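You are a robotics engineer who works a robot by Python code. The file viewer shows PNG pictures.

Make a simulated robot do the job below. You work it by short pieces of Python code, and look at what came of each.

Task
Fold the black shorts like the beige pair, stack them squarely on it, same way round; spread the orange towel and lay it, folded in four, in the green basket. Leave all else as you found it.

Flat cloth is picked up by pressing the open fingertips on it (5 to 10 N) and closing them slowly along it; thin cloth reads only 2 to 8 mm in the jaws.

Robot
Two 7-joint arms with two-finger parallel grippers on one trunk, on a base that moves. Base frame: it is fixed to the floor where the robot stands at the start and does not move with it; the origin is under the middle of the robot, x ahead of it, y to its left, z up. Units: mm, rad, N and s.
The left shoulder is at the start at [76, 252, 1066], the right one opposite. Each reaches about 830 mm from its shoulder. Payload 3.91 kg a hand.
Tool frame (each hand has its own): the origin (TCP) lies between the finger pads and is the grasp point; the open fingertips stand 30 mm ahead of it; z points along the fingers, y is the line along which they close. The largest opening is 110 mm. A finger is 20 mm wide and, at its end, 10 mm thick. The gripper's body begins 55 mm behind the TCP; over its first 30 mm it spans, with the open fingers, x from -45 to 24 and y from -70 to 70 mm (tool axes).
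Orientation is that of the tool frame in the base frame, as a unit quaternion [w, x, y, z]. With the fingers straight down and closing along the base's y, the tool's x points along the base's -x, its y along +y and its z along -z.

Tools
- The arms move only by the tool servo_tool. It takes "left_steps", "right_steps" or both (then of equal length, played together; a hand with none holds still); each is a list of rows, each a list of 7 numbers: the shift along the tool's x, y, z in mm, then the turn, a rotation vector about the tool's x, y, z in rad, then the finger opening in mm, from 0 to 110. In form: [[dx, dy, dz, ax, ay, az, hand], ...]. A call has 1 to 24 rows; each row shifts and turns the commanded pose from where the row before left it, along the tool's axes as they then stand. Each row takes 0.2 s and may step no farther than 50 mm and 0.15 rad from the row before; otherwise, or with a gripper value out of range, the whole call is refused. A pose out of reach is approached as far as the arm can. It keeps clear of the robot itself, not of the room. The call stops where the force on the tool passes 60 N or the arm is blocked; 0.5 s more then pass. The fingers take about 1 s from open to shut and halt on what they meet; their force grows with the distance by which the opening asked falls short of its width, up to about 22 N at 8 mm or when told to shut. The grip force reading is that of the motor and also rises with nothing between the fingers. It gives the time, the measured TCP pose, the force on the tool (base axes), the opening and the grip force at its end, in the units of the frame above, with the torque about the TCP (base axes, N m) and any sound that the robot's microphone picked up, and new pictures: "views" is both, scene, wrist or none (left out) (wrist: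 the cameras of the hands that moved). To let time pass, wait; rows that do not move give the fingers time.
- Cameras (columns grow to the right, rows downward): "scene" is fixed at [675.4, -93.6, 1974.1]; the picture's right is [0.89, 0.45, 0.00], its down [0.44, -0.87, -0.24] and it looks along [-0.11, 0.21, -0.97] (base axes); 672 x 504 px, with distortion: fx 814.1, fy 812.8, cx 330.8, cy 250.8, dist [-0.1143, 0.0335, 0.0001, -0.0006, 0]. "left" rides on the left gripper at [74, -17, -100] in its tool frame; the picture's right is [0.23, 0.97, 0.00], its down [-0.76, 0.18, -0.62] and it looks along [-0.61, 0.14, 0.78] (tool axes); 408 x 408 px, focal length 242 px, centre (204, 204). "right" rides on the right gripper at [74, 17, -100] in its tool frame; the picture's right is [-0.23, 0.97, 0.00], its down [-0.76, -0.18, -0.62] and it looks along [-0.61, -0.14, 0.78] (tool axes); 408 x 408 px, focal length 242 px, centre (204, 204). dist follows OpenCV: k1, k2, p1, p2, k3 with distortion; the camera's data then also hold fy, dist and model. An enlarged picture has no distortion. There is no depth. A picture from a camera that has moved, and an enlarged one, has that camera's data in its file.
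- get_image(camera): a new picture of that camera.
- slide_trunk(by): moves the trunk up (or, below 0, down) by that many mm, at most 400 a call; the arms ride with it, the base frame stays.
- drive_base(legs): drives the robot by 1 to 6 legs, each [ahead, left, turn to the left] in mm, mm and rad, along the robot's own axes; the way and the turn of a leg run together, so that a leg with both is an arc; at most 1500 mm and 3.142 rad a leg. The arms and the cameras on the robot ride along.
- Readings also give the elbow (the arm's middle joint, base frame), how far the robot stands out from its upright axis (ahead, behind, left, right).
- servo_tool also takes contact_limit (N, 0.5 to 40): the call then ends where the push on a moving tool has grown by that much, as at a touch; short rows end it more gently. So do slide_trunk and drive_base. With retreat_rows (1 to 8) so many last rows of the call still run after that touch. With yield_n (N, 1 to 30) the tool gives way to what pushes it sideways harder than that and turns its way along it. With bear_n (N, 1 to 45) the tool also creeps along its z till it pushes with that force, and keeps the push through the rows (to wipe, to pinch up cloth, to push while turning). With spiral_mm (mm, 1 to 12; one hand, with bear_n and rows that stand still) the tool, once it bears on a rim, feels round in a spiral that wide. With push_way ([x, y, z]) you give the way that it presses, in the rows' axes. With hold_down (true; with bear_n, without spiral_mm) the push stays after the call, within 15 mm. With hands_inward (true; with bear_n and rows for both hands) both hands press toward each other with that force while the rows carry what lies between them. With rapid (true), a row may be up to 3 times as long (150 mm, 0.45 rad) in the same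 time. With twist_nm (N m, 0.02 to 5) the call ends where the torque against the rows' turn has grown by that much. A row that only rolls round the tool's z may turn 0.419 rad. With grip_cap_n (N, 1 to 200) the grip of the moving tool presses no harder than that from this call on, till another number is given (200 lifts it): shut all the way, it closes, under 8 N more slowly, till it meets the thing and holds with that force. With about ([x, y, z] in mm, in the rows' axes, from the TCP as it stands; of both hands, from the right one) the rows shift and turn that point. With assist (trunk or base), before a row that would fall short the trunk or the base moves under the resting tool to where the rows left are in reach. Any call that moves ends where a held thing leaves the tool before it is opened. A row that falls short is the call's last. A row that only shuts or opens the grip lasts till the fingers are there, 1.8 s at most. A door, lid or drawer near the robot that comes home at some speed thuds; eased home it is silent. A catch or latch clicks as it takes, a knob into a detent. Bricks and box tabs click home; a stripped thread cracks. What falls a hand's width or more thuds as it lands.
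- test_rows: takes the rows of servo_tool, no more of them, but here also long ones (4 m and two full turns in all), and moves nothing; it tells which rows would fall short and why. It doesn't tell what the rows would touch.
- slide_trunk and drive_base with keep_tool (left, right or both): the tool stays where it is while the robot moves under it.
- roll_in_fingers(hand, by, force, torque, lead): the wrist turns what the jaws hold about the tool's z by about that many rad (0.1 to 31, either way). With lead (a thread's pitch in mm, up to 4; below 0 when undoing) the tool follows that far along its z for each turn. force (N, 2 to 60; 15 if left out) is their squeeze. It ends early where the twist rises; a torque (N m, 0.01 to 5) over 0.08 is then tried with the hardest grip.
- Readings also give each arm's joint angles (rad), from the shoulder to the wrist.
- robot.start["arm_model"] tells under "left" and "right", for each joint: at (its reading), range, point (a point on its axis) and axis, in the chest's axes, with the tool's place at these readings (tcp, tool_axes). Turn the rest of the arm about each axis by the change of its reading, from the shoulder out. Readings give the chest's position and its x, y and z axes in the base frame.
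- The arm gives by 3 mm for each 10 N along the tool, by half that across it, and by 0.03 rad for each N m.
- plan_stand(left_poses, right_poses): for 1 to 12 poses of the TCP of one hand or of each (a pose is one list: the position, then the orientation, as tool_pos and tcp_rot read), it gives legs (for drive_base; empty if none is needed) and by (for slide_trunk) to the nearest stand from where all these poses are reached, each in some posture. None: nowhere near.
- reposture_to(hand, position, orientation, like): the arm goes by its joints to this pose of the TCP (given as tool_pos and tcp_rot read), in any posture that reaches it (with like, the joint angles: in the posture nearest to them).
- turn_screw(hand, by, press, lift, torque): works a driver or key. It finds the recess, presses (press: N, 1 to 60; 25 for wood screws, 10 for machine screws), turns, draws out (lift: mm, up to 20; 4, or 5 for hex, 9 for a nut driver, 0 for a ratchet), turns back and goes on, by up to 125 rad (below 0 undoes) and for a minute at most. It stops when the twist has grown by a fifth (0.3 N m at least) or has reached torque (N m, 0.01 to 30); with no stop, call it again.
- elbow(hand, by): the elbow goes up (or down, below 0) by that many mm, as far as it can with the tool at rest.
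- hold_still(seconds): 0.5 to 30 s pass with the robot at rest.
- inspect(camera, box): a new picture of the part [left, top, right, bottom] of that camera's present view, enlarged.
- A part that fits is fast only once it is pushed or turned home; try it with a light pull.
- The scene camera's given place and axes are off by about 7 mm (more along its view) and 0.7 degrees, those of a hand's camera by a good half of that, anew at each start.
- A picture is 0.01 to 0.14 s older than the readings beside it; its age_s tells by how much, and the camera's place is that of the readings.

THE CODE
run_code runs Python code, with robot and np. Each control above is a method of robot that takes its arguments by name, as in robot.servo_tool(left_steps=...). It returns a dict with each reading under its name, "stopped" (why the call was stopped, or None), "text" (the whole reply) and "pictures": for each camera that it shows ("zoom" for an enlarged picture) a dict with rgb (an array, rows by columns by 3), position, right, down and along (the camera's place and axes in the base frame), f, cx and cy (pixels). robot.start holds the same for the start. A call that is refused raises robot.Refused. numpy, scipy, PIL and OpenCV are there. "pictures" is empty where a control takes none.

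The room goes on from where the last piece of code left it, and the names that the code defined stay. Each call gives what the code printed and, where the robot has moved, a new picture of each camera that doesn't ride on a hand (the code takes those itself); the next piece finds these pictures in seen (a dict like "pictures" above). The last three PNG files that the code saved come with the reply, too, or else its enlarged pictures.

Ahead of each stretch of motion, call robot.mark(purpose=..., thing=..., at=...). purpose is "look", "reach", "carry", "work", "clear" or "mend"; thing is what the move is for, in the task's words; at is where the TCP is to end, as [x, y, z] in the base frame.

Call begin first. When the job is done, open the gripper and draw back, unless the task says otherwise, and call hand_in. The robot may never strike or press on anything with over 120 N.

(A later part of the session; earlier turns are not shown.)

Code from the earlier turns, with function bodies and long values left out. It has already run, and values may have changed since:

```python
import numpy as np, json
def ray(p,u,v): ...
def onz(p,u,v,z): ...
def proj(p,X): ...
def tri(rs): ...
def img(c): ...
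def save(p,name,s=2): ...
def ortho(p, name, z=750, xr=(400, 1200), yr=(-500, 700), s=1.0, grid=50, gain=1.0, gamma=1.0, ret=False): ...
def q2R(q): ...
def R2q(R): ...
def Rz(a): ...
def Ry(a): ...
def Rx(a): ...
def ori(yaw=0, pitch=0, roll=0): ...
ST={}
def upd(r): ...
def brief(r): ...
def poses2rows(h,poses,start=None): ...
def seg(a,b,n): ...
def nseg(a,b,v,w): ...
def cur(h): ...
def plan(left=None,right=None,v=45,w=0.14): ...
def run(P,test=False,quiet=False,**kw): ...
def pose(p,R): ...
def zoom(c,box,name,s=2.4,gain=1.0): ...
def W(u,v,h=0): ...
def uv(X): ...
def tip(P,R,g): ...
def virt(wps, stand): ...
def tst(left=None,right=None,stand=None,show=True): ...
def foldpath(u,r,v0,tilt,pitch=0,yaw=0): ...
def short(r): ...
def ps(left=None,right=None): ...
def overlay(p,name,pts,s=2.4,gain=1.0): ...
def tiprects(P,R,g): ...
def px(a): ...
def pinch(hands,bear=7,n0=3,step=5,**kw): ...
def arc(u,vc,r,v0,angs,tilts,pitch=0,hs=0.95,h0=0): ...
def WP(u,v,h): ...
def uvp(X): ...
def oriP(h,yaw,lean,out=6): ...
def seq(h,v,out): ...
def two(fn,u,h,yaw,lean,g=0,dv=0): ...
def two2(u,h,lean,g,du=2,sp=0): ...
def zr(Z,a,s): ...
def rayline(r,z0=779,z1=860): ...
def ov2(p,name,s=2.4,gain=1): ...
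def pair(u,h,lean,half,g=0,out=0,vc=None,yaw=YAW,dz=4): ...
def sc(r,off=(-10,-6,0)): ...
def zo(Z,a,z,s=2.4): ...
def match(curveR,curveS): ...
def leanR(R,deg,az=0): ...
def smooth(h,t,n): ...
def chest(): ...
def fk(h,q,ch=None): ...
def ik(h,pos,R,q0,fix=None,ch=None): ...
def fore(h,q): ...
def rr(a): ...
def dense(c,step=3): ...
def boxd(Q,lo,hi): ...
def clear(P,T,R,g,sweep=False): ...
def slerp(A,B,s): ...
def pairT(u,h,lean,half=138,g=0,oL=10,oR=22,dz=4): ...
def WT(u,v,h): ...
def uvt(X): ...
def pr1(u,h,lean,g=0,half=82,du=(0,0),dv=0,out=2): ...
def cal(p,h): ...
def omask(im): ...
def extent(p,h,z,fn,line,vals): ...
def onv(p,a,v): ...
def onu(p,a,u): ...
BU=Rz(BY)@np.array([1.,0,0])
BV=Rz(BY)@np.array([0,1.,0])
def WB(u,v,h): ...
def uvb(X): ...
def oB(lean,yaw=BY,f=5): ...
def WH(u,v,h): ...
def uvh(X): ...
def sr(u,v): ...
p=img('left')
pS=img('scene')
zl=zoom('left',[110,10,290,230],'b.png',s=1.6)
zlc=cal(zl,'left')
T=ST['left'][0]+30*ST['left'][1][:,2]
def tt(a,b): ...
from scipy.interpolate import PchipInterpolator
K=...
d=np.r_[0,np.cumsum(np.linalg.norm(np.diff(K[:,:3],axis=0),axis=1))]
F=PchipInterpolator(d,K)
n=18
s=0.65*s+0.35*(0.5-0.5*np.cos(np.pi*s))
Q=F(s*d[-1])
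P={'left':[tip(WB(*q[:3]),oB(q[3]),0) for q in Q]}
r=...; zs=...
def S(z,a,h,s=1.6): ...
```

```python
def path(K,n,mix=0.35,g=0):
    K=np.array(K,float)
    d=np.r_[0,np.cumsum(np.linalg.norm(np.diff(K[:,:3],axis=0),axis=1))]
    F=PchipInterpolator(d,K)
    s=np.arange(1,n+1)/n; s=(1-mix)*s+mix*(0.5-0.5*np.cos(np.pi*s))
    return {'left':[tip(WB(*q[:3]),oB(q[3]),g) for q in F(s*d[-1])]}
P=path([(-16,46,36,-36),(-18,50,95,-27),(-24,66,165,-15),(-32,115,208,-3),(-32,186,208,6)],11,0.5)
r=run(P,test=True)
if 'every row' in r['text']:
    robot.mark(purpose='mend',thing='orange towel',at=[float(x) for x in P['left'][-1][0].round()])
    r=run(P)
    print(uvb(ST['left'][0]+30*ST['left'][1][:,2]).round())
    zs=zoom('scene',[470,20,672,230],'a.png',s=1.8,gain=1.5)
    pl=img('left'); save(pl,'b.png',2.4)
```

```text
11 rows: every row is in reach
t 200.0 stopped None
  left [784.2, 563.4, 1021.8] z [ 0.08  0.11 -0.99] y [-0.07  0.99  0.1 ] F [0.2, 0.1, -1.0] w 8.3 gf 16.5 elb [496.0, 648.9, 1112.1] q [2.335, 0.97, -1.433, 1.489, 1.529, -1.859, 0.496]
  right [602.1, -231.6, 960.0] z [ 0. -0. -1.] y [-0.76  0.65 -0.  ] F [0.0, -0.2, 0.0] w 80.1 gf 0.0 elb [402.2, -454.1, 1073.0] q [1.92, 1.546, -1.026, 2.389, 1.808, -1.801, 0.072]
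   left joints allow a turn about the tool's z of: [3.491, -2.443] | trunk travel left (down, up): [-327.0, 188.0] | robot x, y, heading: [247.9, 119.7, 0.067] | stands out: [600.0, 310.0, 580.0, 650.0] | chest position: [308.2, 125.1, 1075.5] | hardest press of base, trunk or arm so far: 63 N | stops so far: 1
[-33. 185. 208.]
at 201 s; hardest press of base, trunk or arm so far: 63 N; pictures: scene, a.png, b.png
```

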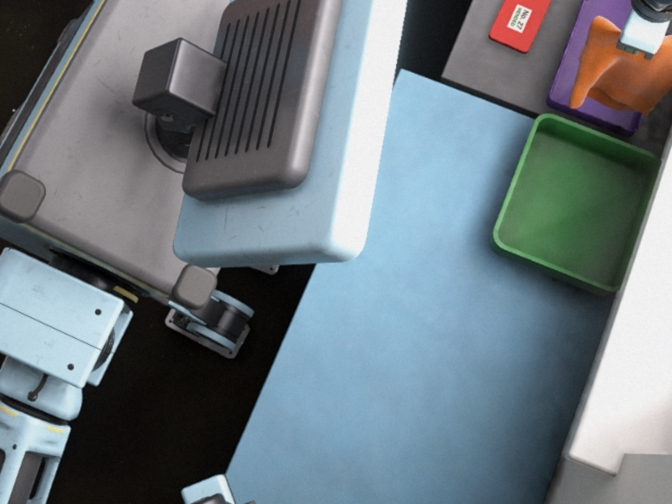

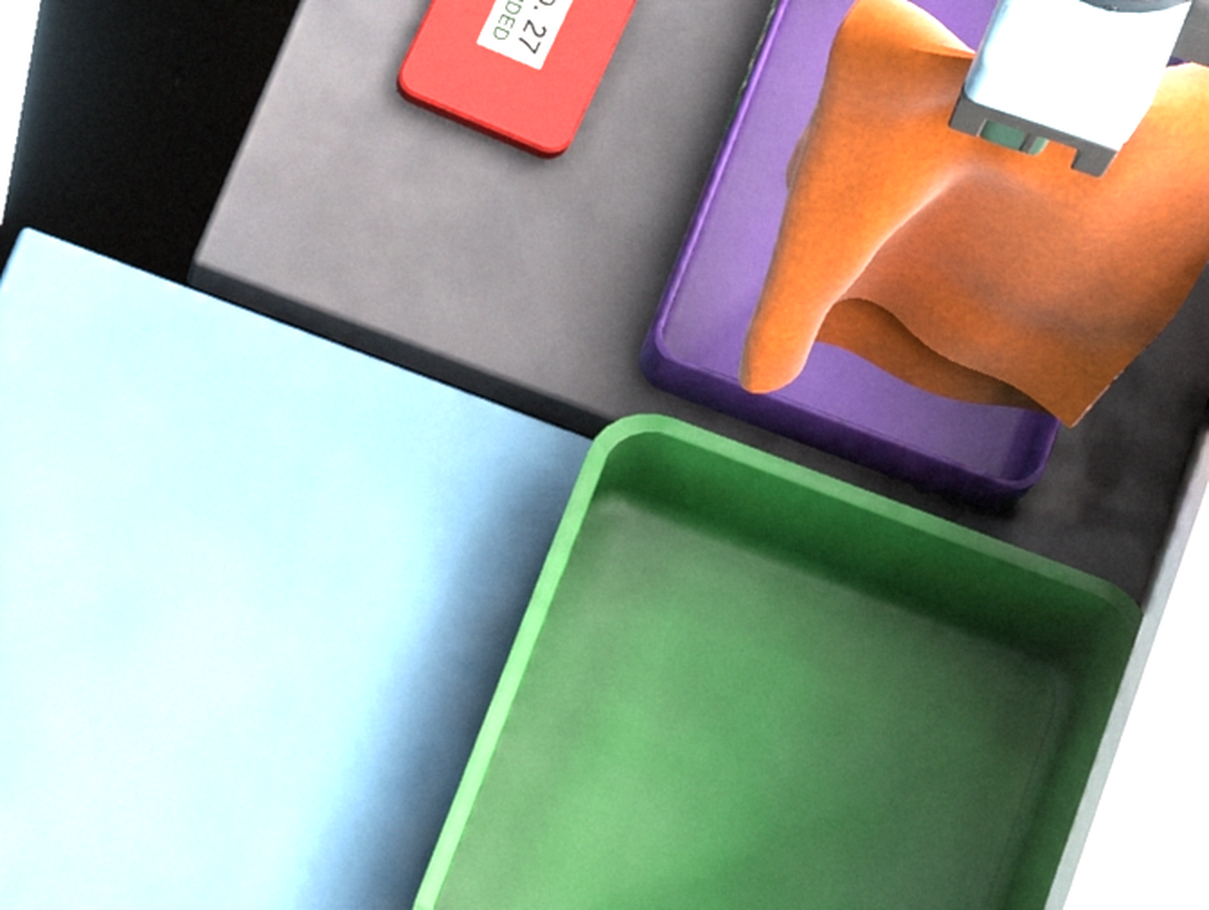

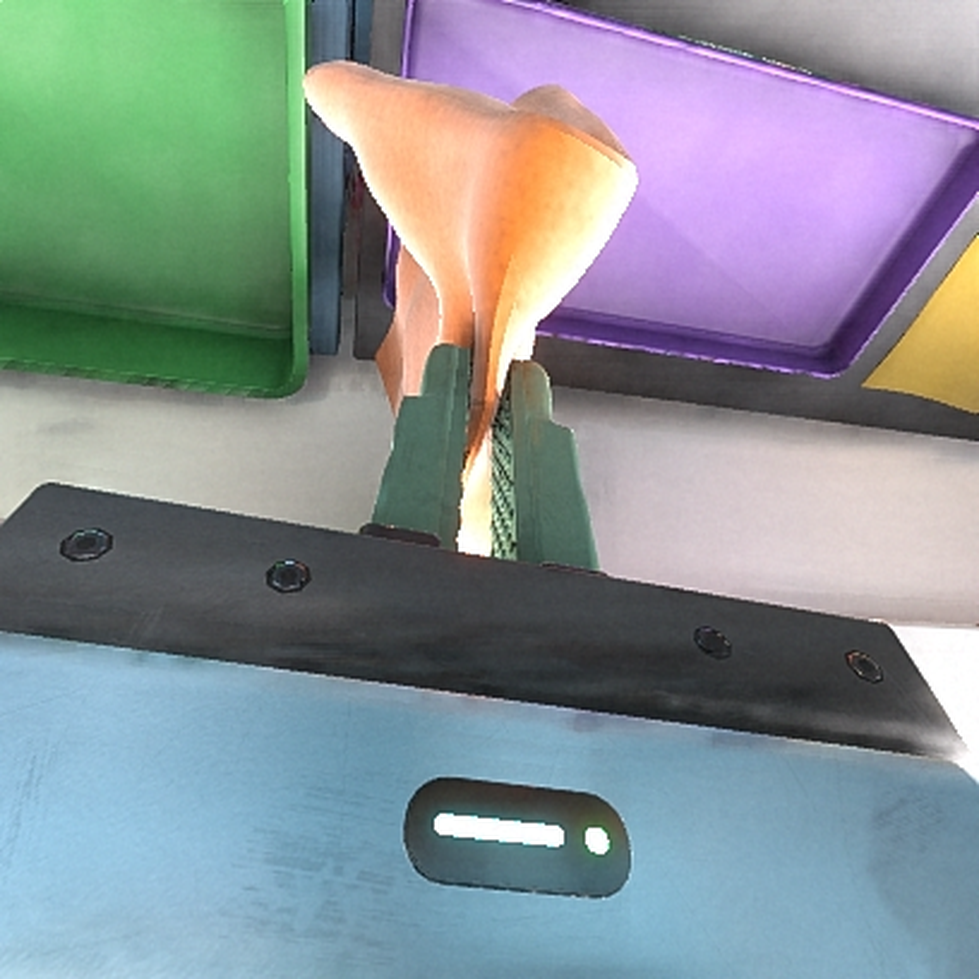

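```python
plc=cal(pl,'left')
def t2(a,b):
    X,e=tri([sc(ray(zs,a[0]/1.8,a[1]/1.8),(-9,-5,0)),ray(plc,b[0]/2.4,b[1]/2.4)]); print(uvb(X).round(),np.round(e,1))
t2((1035,487),(387,305))   # purple far right rim corner
t2((1138,603),(300,390))   # basket far-left rim corner
t2((755,390),(308,78))     # near flared corner
t2((1073,425),(376,358))   # far corner outer
KB=[(-32,186,208,6),(-27,190,178,11),(-19,176,156,15),(-15,125,148,19),(-14,70,136,23),(-14,35,104,26),(-14,19,66,28),(-14,-5,43,29),(-14,-52,34,30)]
PB=path(KB,23,0.3)
r=run(PB,test=True)
q=np.array(r.get('left_joint angles',[2.335,0.97,-1.433,1.489,1.529,-1.859,0.496]))
for w in PB['left'][2::4]+[PB['left'][-1]]:
    q,c=ik('left',w[0],w[1],q); print(uvb(w[0]+30*w[1][:,2]).round(),q.round(2),round(c,1),fore('left',q))
```

```text
[ 54. 162.  13.] [3.2 3.2]
[ 96. 117.  46.] [1. 1.]
[-62. 124.  79.] [2.3 2.3]
[ 48. 158.  75.] [0.3 0.3]
23 rows: every row is in reach
[-26. 189. 174.] [ 2.29  0.96 -1.49  1.53  1.43 -1.83  0.52] 0.0 (array([ 689.,  564., 1150.]), array([ 502.,  647., 1103.]), array([ 777.,  526., 1173.]))
[-16. 143. 150.] [ 2.27  0.84 -1.54  1.56  1.36 -1.84  0.66] 0.1 (array([ 709.,  509., 1129.]), array([ 534.,  621., 1099.]), array([ 792.,  457., 1143.]))
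[-14.  76. 138.] [ 2.25  0.67 -1.57  1.57  1.34 -1.89  0.82] 0.1 (array([ 727.,  439., 1116.]), array([ 571.,  580., 1098.]), array([ 799.,  373., 1124.]))
[-14.  29.  92.] [ 2.18  0.54 -1.62  1.54  1.28 -1.89  0.94] 0.1 (array([ 738.,  386., 1074.]), array([ 598.,  543., 1078.]), array([ 804.,  313., 1072.]))
[-14.  -5.  43.] [ 2.1   0.43 -1.67  1.48  1.23 -1.85  1.01] 0.1 (array([ 745.,  347., 1030.]), array([ 614.,  510., 1054.]), array([ 807.,  271., 1019.]))
[-14. -52.  34.] [ 2.08  0.29 -1.68  1.39  1.23 -1.87  1.05] 0.1 (array([ 752.,  299., 1020.]), array([ 629.,  467., 1046.]), array([ 810.,  220., 1008.]))
[-14. -52.  34.] [ 2.08  0.29 -1.68  1.39  1.23 -1.87  1.05] 0.0 (array([ 752.,  299., 1020.]), array([ 629.,  467., 1046.]), array([ 810.,  220., 1008.]))
at 203 s; hardest press of base, trunk or arm so far: 63 N; pictures: scene
```

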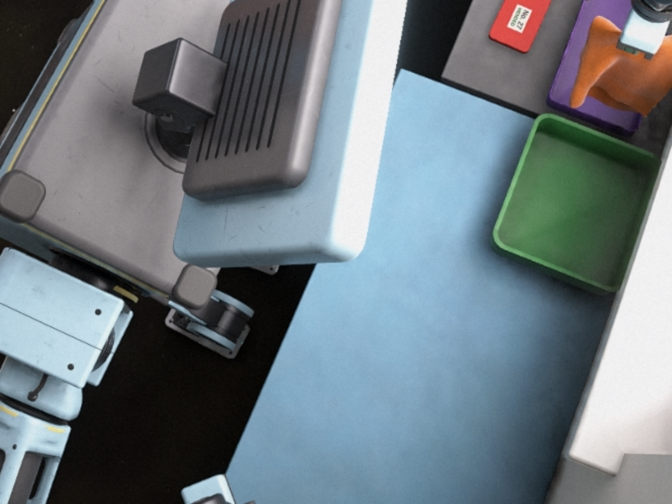

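```python
robot.mark(purpose='carry',thing='orange towel',at=[float(x) for x in PB['left'][-1][0].round()])
r=run(PB)
print(uvb(ST['left'][0]+30*ST['left'][1][:,2]).round())
zs=zoom('scene',[470,90,672,300],'a.png',s=1.8,gain=1.5)
pl=img('left'); save(pl,'b.png',2.4)
```

```text
t 208.1 stopped None
  left [820.0, 317.1, 842.5] z [ 0.05  0.51 -0.86] y [-0.06  0.86  0.5 ] F [-0.4, -0.5, -0.9] w 8.2 gf 15.9 elb [629.9, 464.0, 1066.9] q [2.145, 0.279, -1.785, 1.389, 1.307, -1.798, 1.075]
  right [602.0, -231.5, 960.0] z [ 0. -0. -1.] y [-0.76  0.65 -0.01] F [0.1, 0.2, 0.1] w 80.1 gf 0.1 elb [401.1, -454.0, 1076.0] q [1.909, 1.548, -1.03, 2.391, 1.801, -1.794, 0.07]
   left joints allow a turn about the tool's z of: [4.014, -1.92] | trunk travel left (down, up): [-327.0, 188.0] | robot x, y, heading: [247.9, 119.7, 0.067] | stands out: [620.0, 310.0, 390.0, 650.0] | chest position: [307.6, 125.1, 1078.4] | hardest press of base, trunk or arm so far: 63 N | stops so far: 1
[-14. -51.  33.]
at 208 s; hardest press of base, trunk or arm so far: 63 N; pictures: scene, a.png, b.png
```

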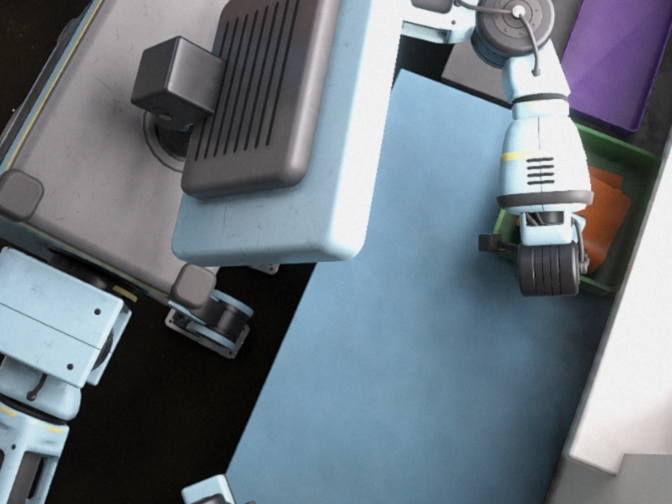

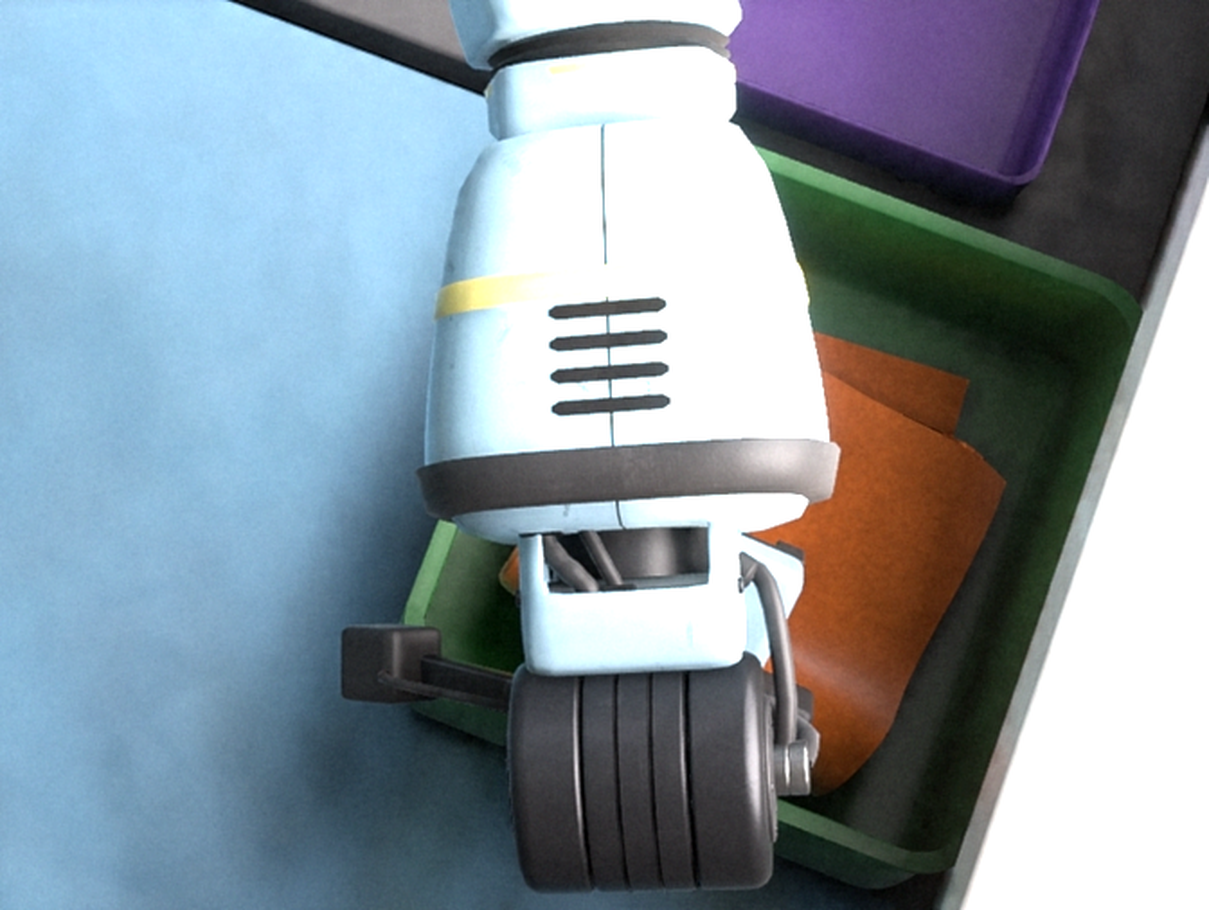

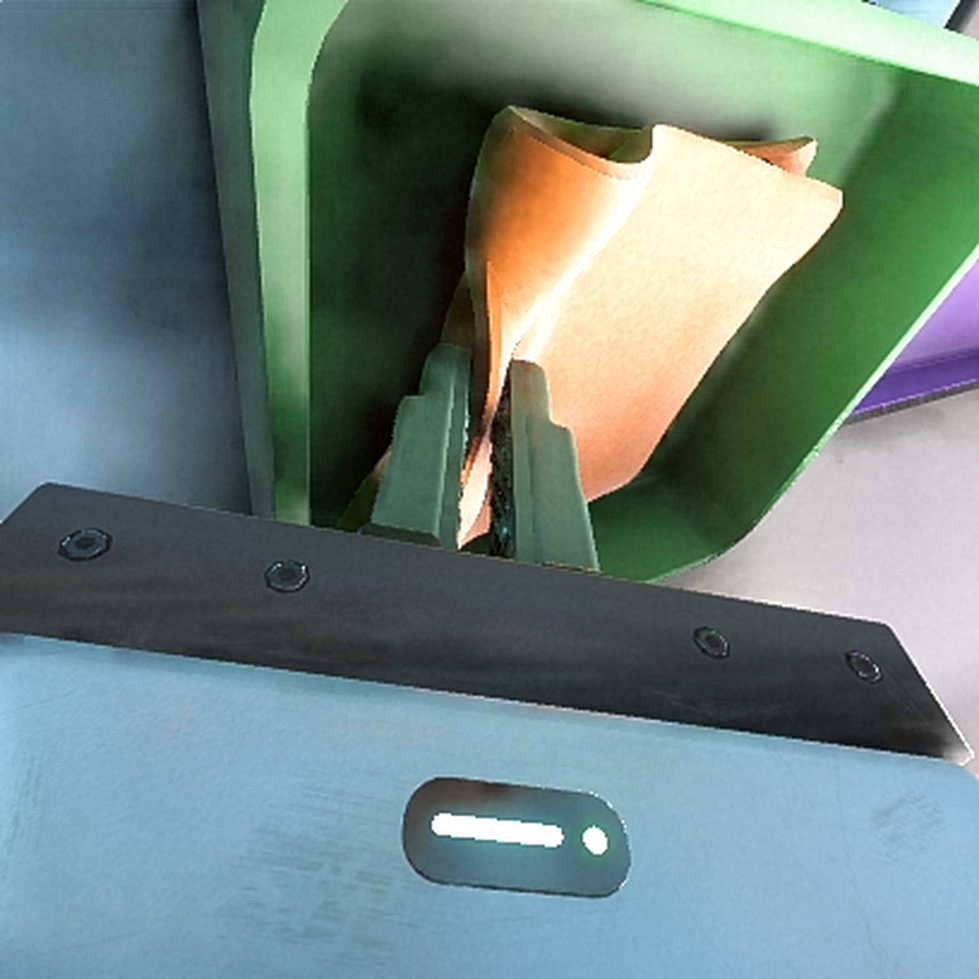

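```python
z2=zoom('scene',[560,145,660,290],'a.png',s=2.2,gain=2.0)
z3=zoom('left',[170,20,370,200],'b.png',s=2.6,gain=0.85)
for nm,a,h in [('inner far',(968,380),8),('outer top far',(1005,483),16),('edge',(958,437),12),('fold far',(825,793),15),('near',(503,575),20)]:
    print(nm,S(zs,a,h,1.8))
plc=cal(pl,'left')
for nm,a,h in [('bottom near end',(812,140),4),('top near end',(840,197),14),('curl',(655,128),30),('fold near',(512,107),10)]:
    print(nm,uvb(onz(plc,a[0]/2.4,a[1]/2.4,784+h)).round())
```

```text
inner far [59. 84.  8.]
outer top far [82. 49. 16.]
edge [62. 60. 12.]
fold far [ 59. -84.  15.]
near [-72. -55.  20.]
bottom near end [-73.  70.   4.]
top near end [-61.  85.  14.]
curl [-75. -23.  30.]
fold near [-71. -46.  10.]
at 208 s; hardest press of base, trunk or arm so far: 63 N; pictures: a.png, b.png
```

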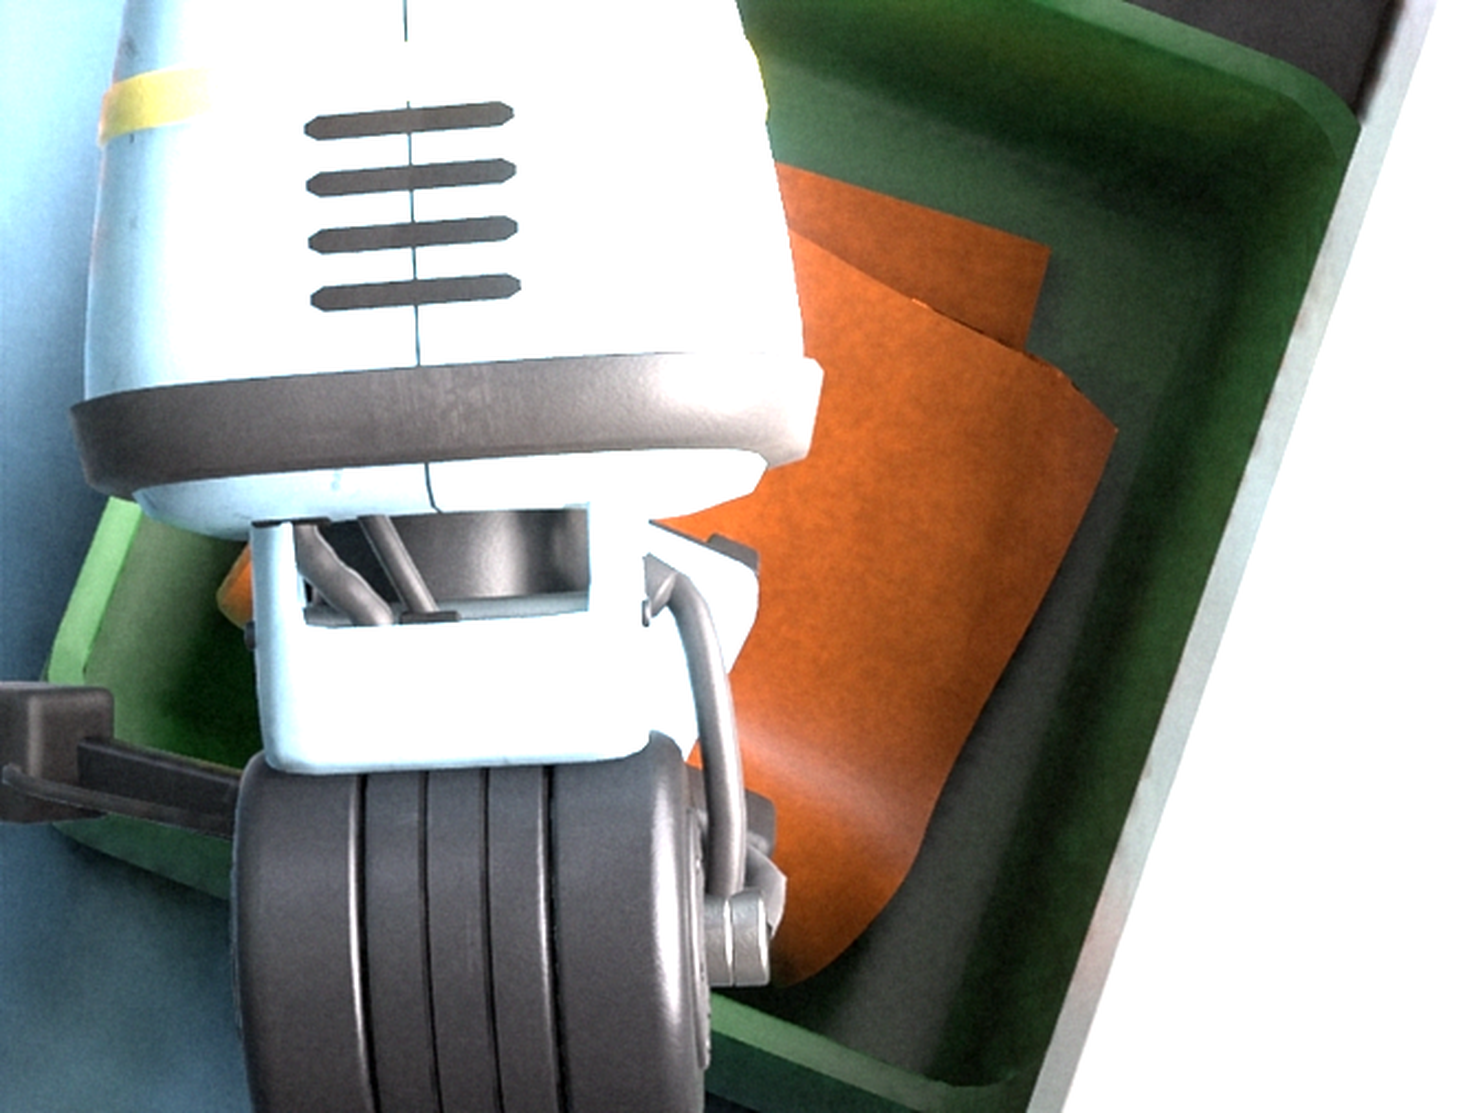

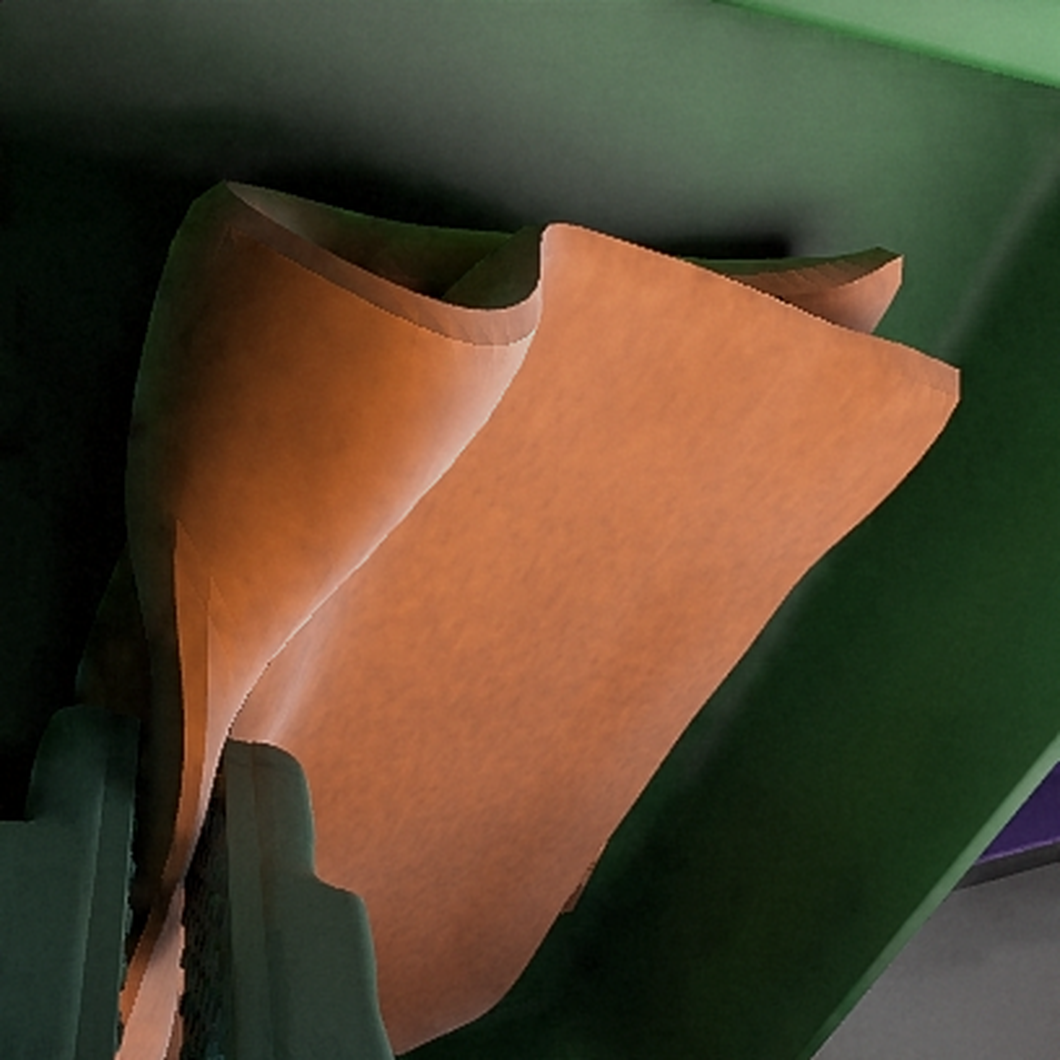

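```python
p0,R0,_=cur('left')
w=[(p0,R0,22)]
P1={'left':w}
a=uvb(p0+30*R0[:,2]); z=np.array([R0[:,2]@BU,R0[:,2]@BV,R0[2,2]])
K=[(*a,30),(*(a-45*z),30),(*(a-80*z+np.array([-10,5,5])),26),(-90,-70,165,14),(-185,-30,190,0)]
P2=path(K,10,0.5,22)
P2['left']=[(p,R,g) for (p,R,_),g in zip(P2['left'],[22,22,22,22,26,32,40,46,50,50])]
P={'left':P1['left']+P2['left']}
r=run(P,test=True)
q=np.array([2.145,0.279,-1.785,1.389,1.307,-1.798,1.075])
for w in P['left'][2::3]+[P['left'][-1]]:
    q,c=ik('left',w[0],w[1],q); print(uvb(w[0]+30*w[1][:,2]).round(),q.round(2),round(c,1),fore('left',q))
if 'every row' in r['text']:
    robot.mark(purpose='clear',thing='orange towel',at=[float(x) for x in P['left'][-1][0].round()])
    r=run(P)
    zs=zoom('scene',[490,105,672,300],'a.png',s=2.0,gain=1.6)
    pl=img('left'); save(pl,'b.png',2.4)
```

```text
11 rows: every row is in reach
[-17. -72.  68.] [ 2.19  0.24 -1.75  1.38  1.35 -1.86  1.08] 0.0 (array([ 752.,  281., 1055.]), array([ 633.,  451., 1084.]), array([ 808.,  201., 1041.]))
[-65. -78. 148.] [ 2.3   0.4  -1.58  1.64  1.53 -1.89  1.19] 0.4 (array([ 712.,  317., 1134.]), array([ 613.,  502., 1121.]), array([ 758.,  230., 1140.]))
[-146.  -48.  185.] [ 2.32  0.69 -1.42  2.02  1.72 -1.82  1.34] 0.6 (array([ 637.,  394., 1168.]), array([ 562.,  586., 1126.]), array([ 672.,  304., 1188.]))
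[-185.  -30.  190.] [ 2.32  0.84 -1.36  2.18  1.8  -1.76  1.37] 0.1 (array([ 598.,  430., 1170.]), array([ 529.,  622., 1120.]), array([ 630.,  340., 1193.]))
t 211.0 stopped None
  left [648.2, 341.5, 1004.2] z [ 0.09  0.   -1.  ] y [-0.06  1.   -0.  ] F [0.5, 0.5, -0.4] w 50.2 gf 0.1 elb [513.9, 624.0, 1159.1] q [2.517, 0.853, -1.592, 2.178, 1.855, -1.627, 1.326]
  right [602.0, -231.6, 959.8] z [ 0.   -0.01 -1.  ] y [-0.76  0.65 -0.01] F [0.2, 0.1, -0.2] w 80.1 gf 0.0 elb [401.1, -454.0, 1076.0] q [1.908, 1.548, -1.031, 2.391, 1.799, -1.792, 0.068]
   left joints allow a turn about the tool's z of: [4.363, -1.745] | trunk travel left (down, up): [-331.0, 183.0] | robot x, y, heading: [247.9, 119.7, 0.067] | stands out: [450.0, 310.0, 550.0, 650.0] | chest position: [307.6, 125.0, 1078.8] | hardest press of base, trunk or arm so far: 63 N | stops so far: 1
at 211 s; hardest press of base, trunk or arm so far: 63 N; pictures: scene, a.png, b.png
```

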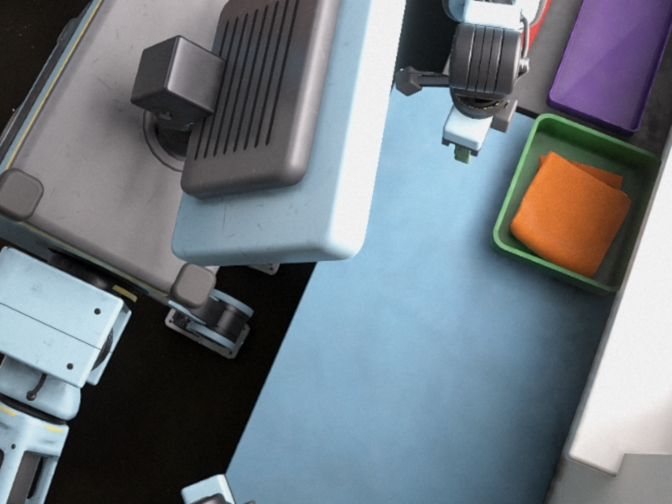

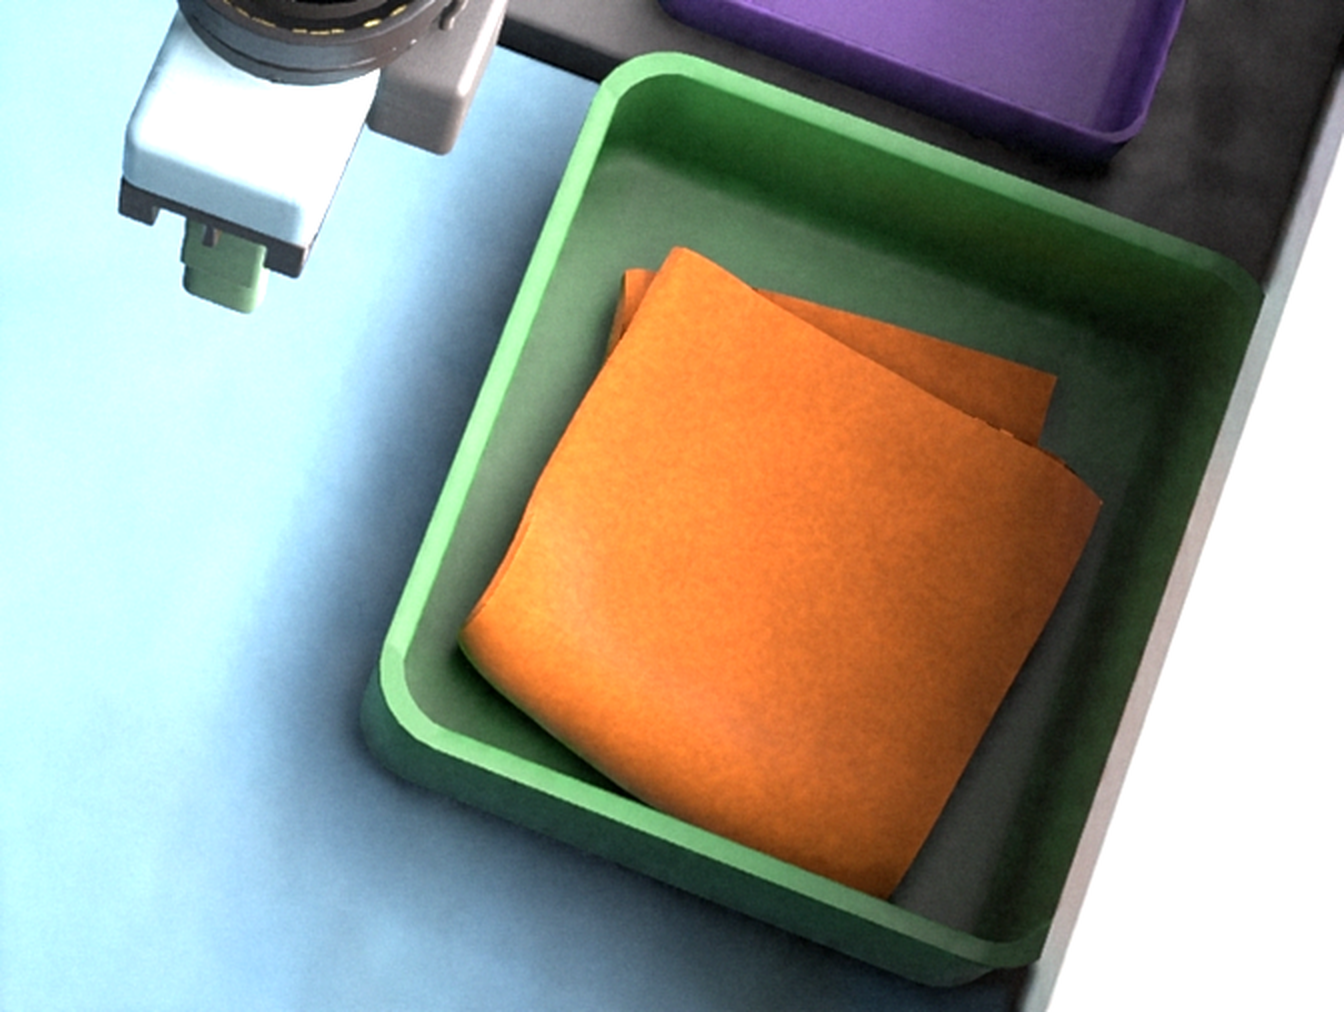

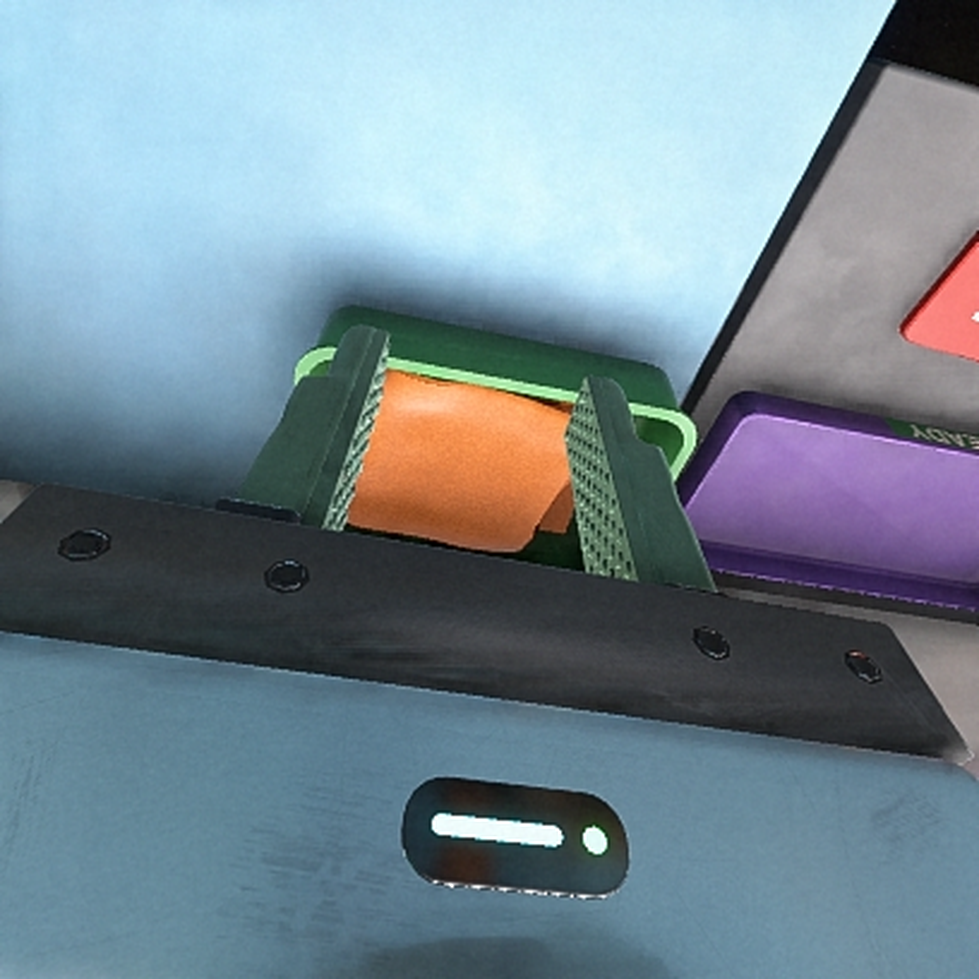

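```python
for nm,a,h in [('top near end',(678,248),18),('bot near end',(626,270),6),('bot far',(1056,376),6),('top far',(1102,503),8),('top edge',(1040,448),16),('fold far',(888,897),10),('fold near',(460,637),20),('fold mid',(640,795),14)]:
    print(nm,S(zs,a,h,2.0))
z2=zoom('scene',[570,160,650,220],'a.png',s=2.0,gain=2.2)
z3=zoom('left',[140,140,270,250],'b.png',s=2.6,gain=1.1)
z4=zoom('scene',[500,140,600,260],'c.png',s=2.0,gain=1.5)
```

```text
top near end [-61.  74.  18.]
bot near end [-72.  67.   6.]
bot far [60. 85.  6.]
top far [85. 51.  8.]
top edge [60. 57. 16.]
fold far [ 64. -89.  10.]
fold near [-80. -67.  20.]
fold mid [-14. -90.  14.]
at 211 s; hardest press of base, trunk or arm so far: 63 N; pictures: a.png, b.png, c.png
```

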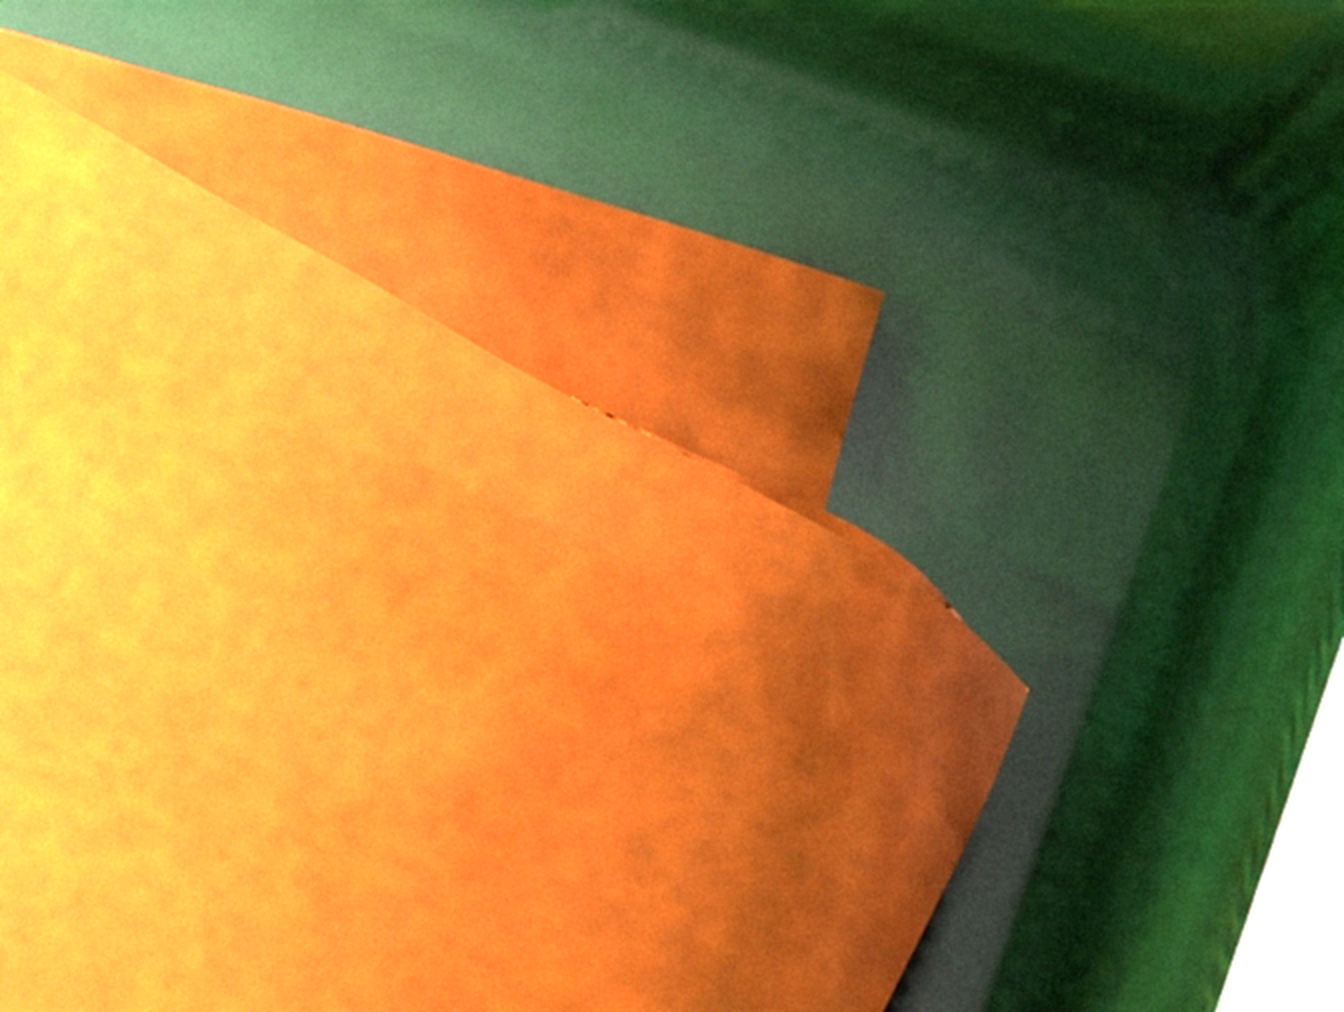

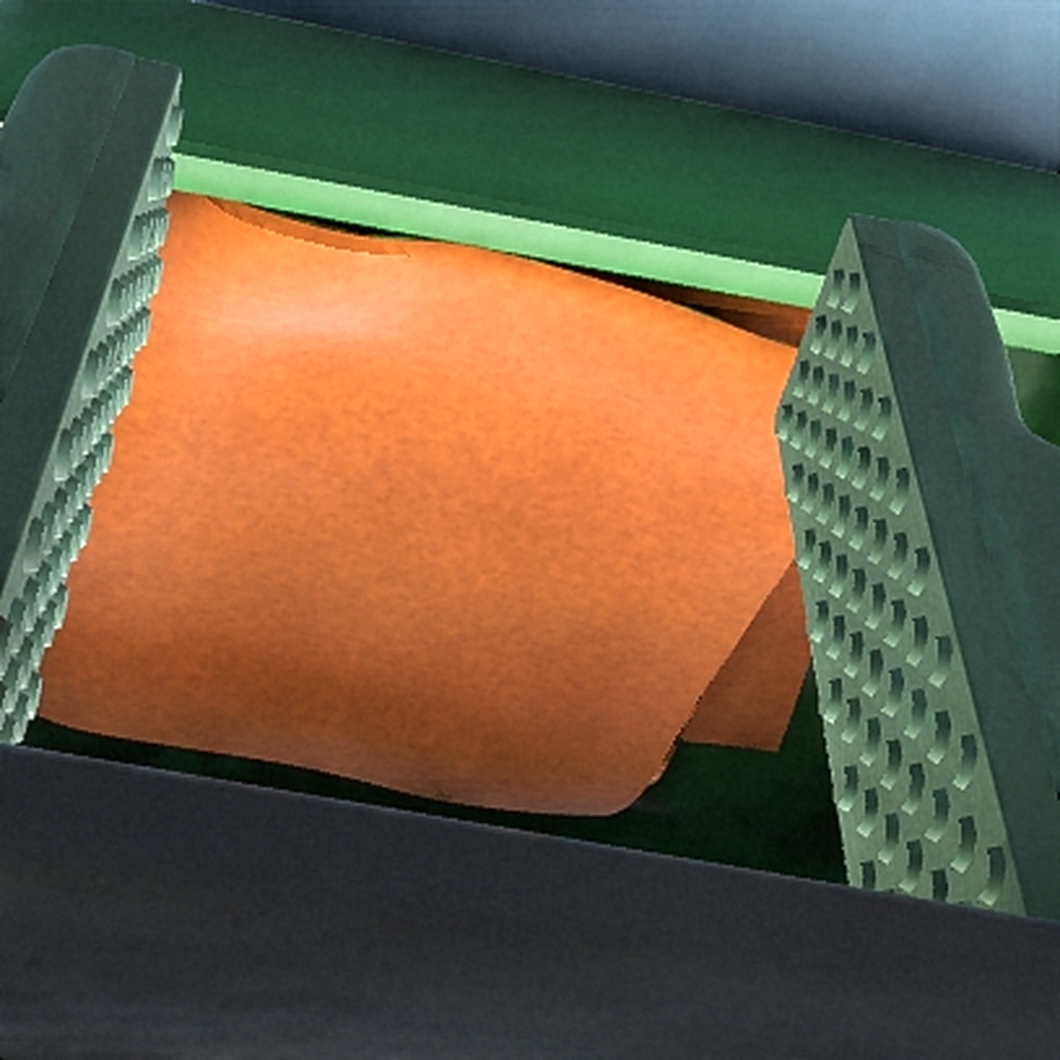

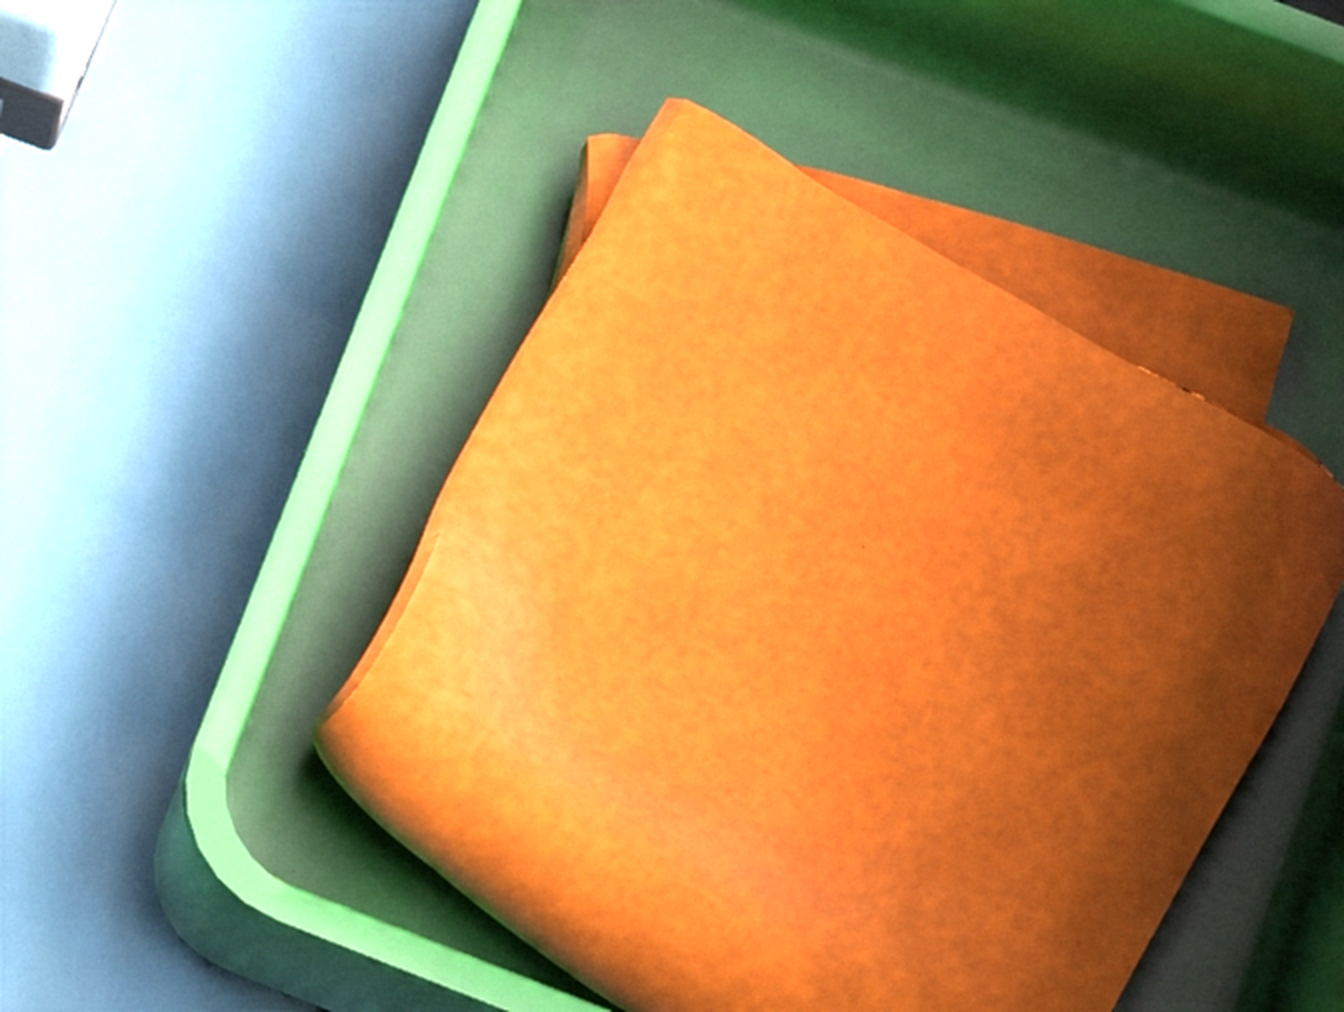

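```python
zh=robot.inspect(camera='scene',box=[380,0,580,180])['pictures']['zoom']
p0,R0,_=cur('left')
def TT(x,y,z): return p0+R0@np.array([x,y,z])+np.array([9,5,0])
pts=[]
for zz in(-55,-85): pts.append(np.array([TT(-45,-70,zz),TT(24,-70,zz),TT(24,70,zz),TT(-45,70,zz),TT(-45,-70,zz)]))
for xx in(-60,): pts.append(np.array([TT(xx,-40,-100),TT(xx,40,-100)]))
pts.append(np.array([TT(0,0,30),TT(0,0,-190)])); pts.append(np.array([TT(-60,0,-190),TT(60,0,-190)]))
pts.append(np.array([TT(-10,-35,30),TT(10,-35,30)]))
overlay(zh,'a.png',pts,2.0,1.2)
# sill front edge from the scene picture
pS=img('scene')
for a in [(668,150),(640,235),(612,320)]:
    print([uvb(onz(pS,a[0],a[1],z)-np.array([9,5,0])).round() for z in(999,1024)])
```

```text
[array([ 59.,  47., 215.]), array([ 52.,  34., 240.])]
[array([ 58., -78., 215.]), array([ 52., -88., 240.])]
[array([  59., -195.,  215.]), array([  52., -202.,  240.])]
at 211 s; hardest press of base, trunk or arm so far: 63 N; pictures: a.png
```

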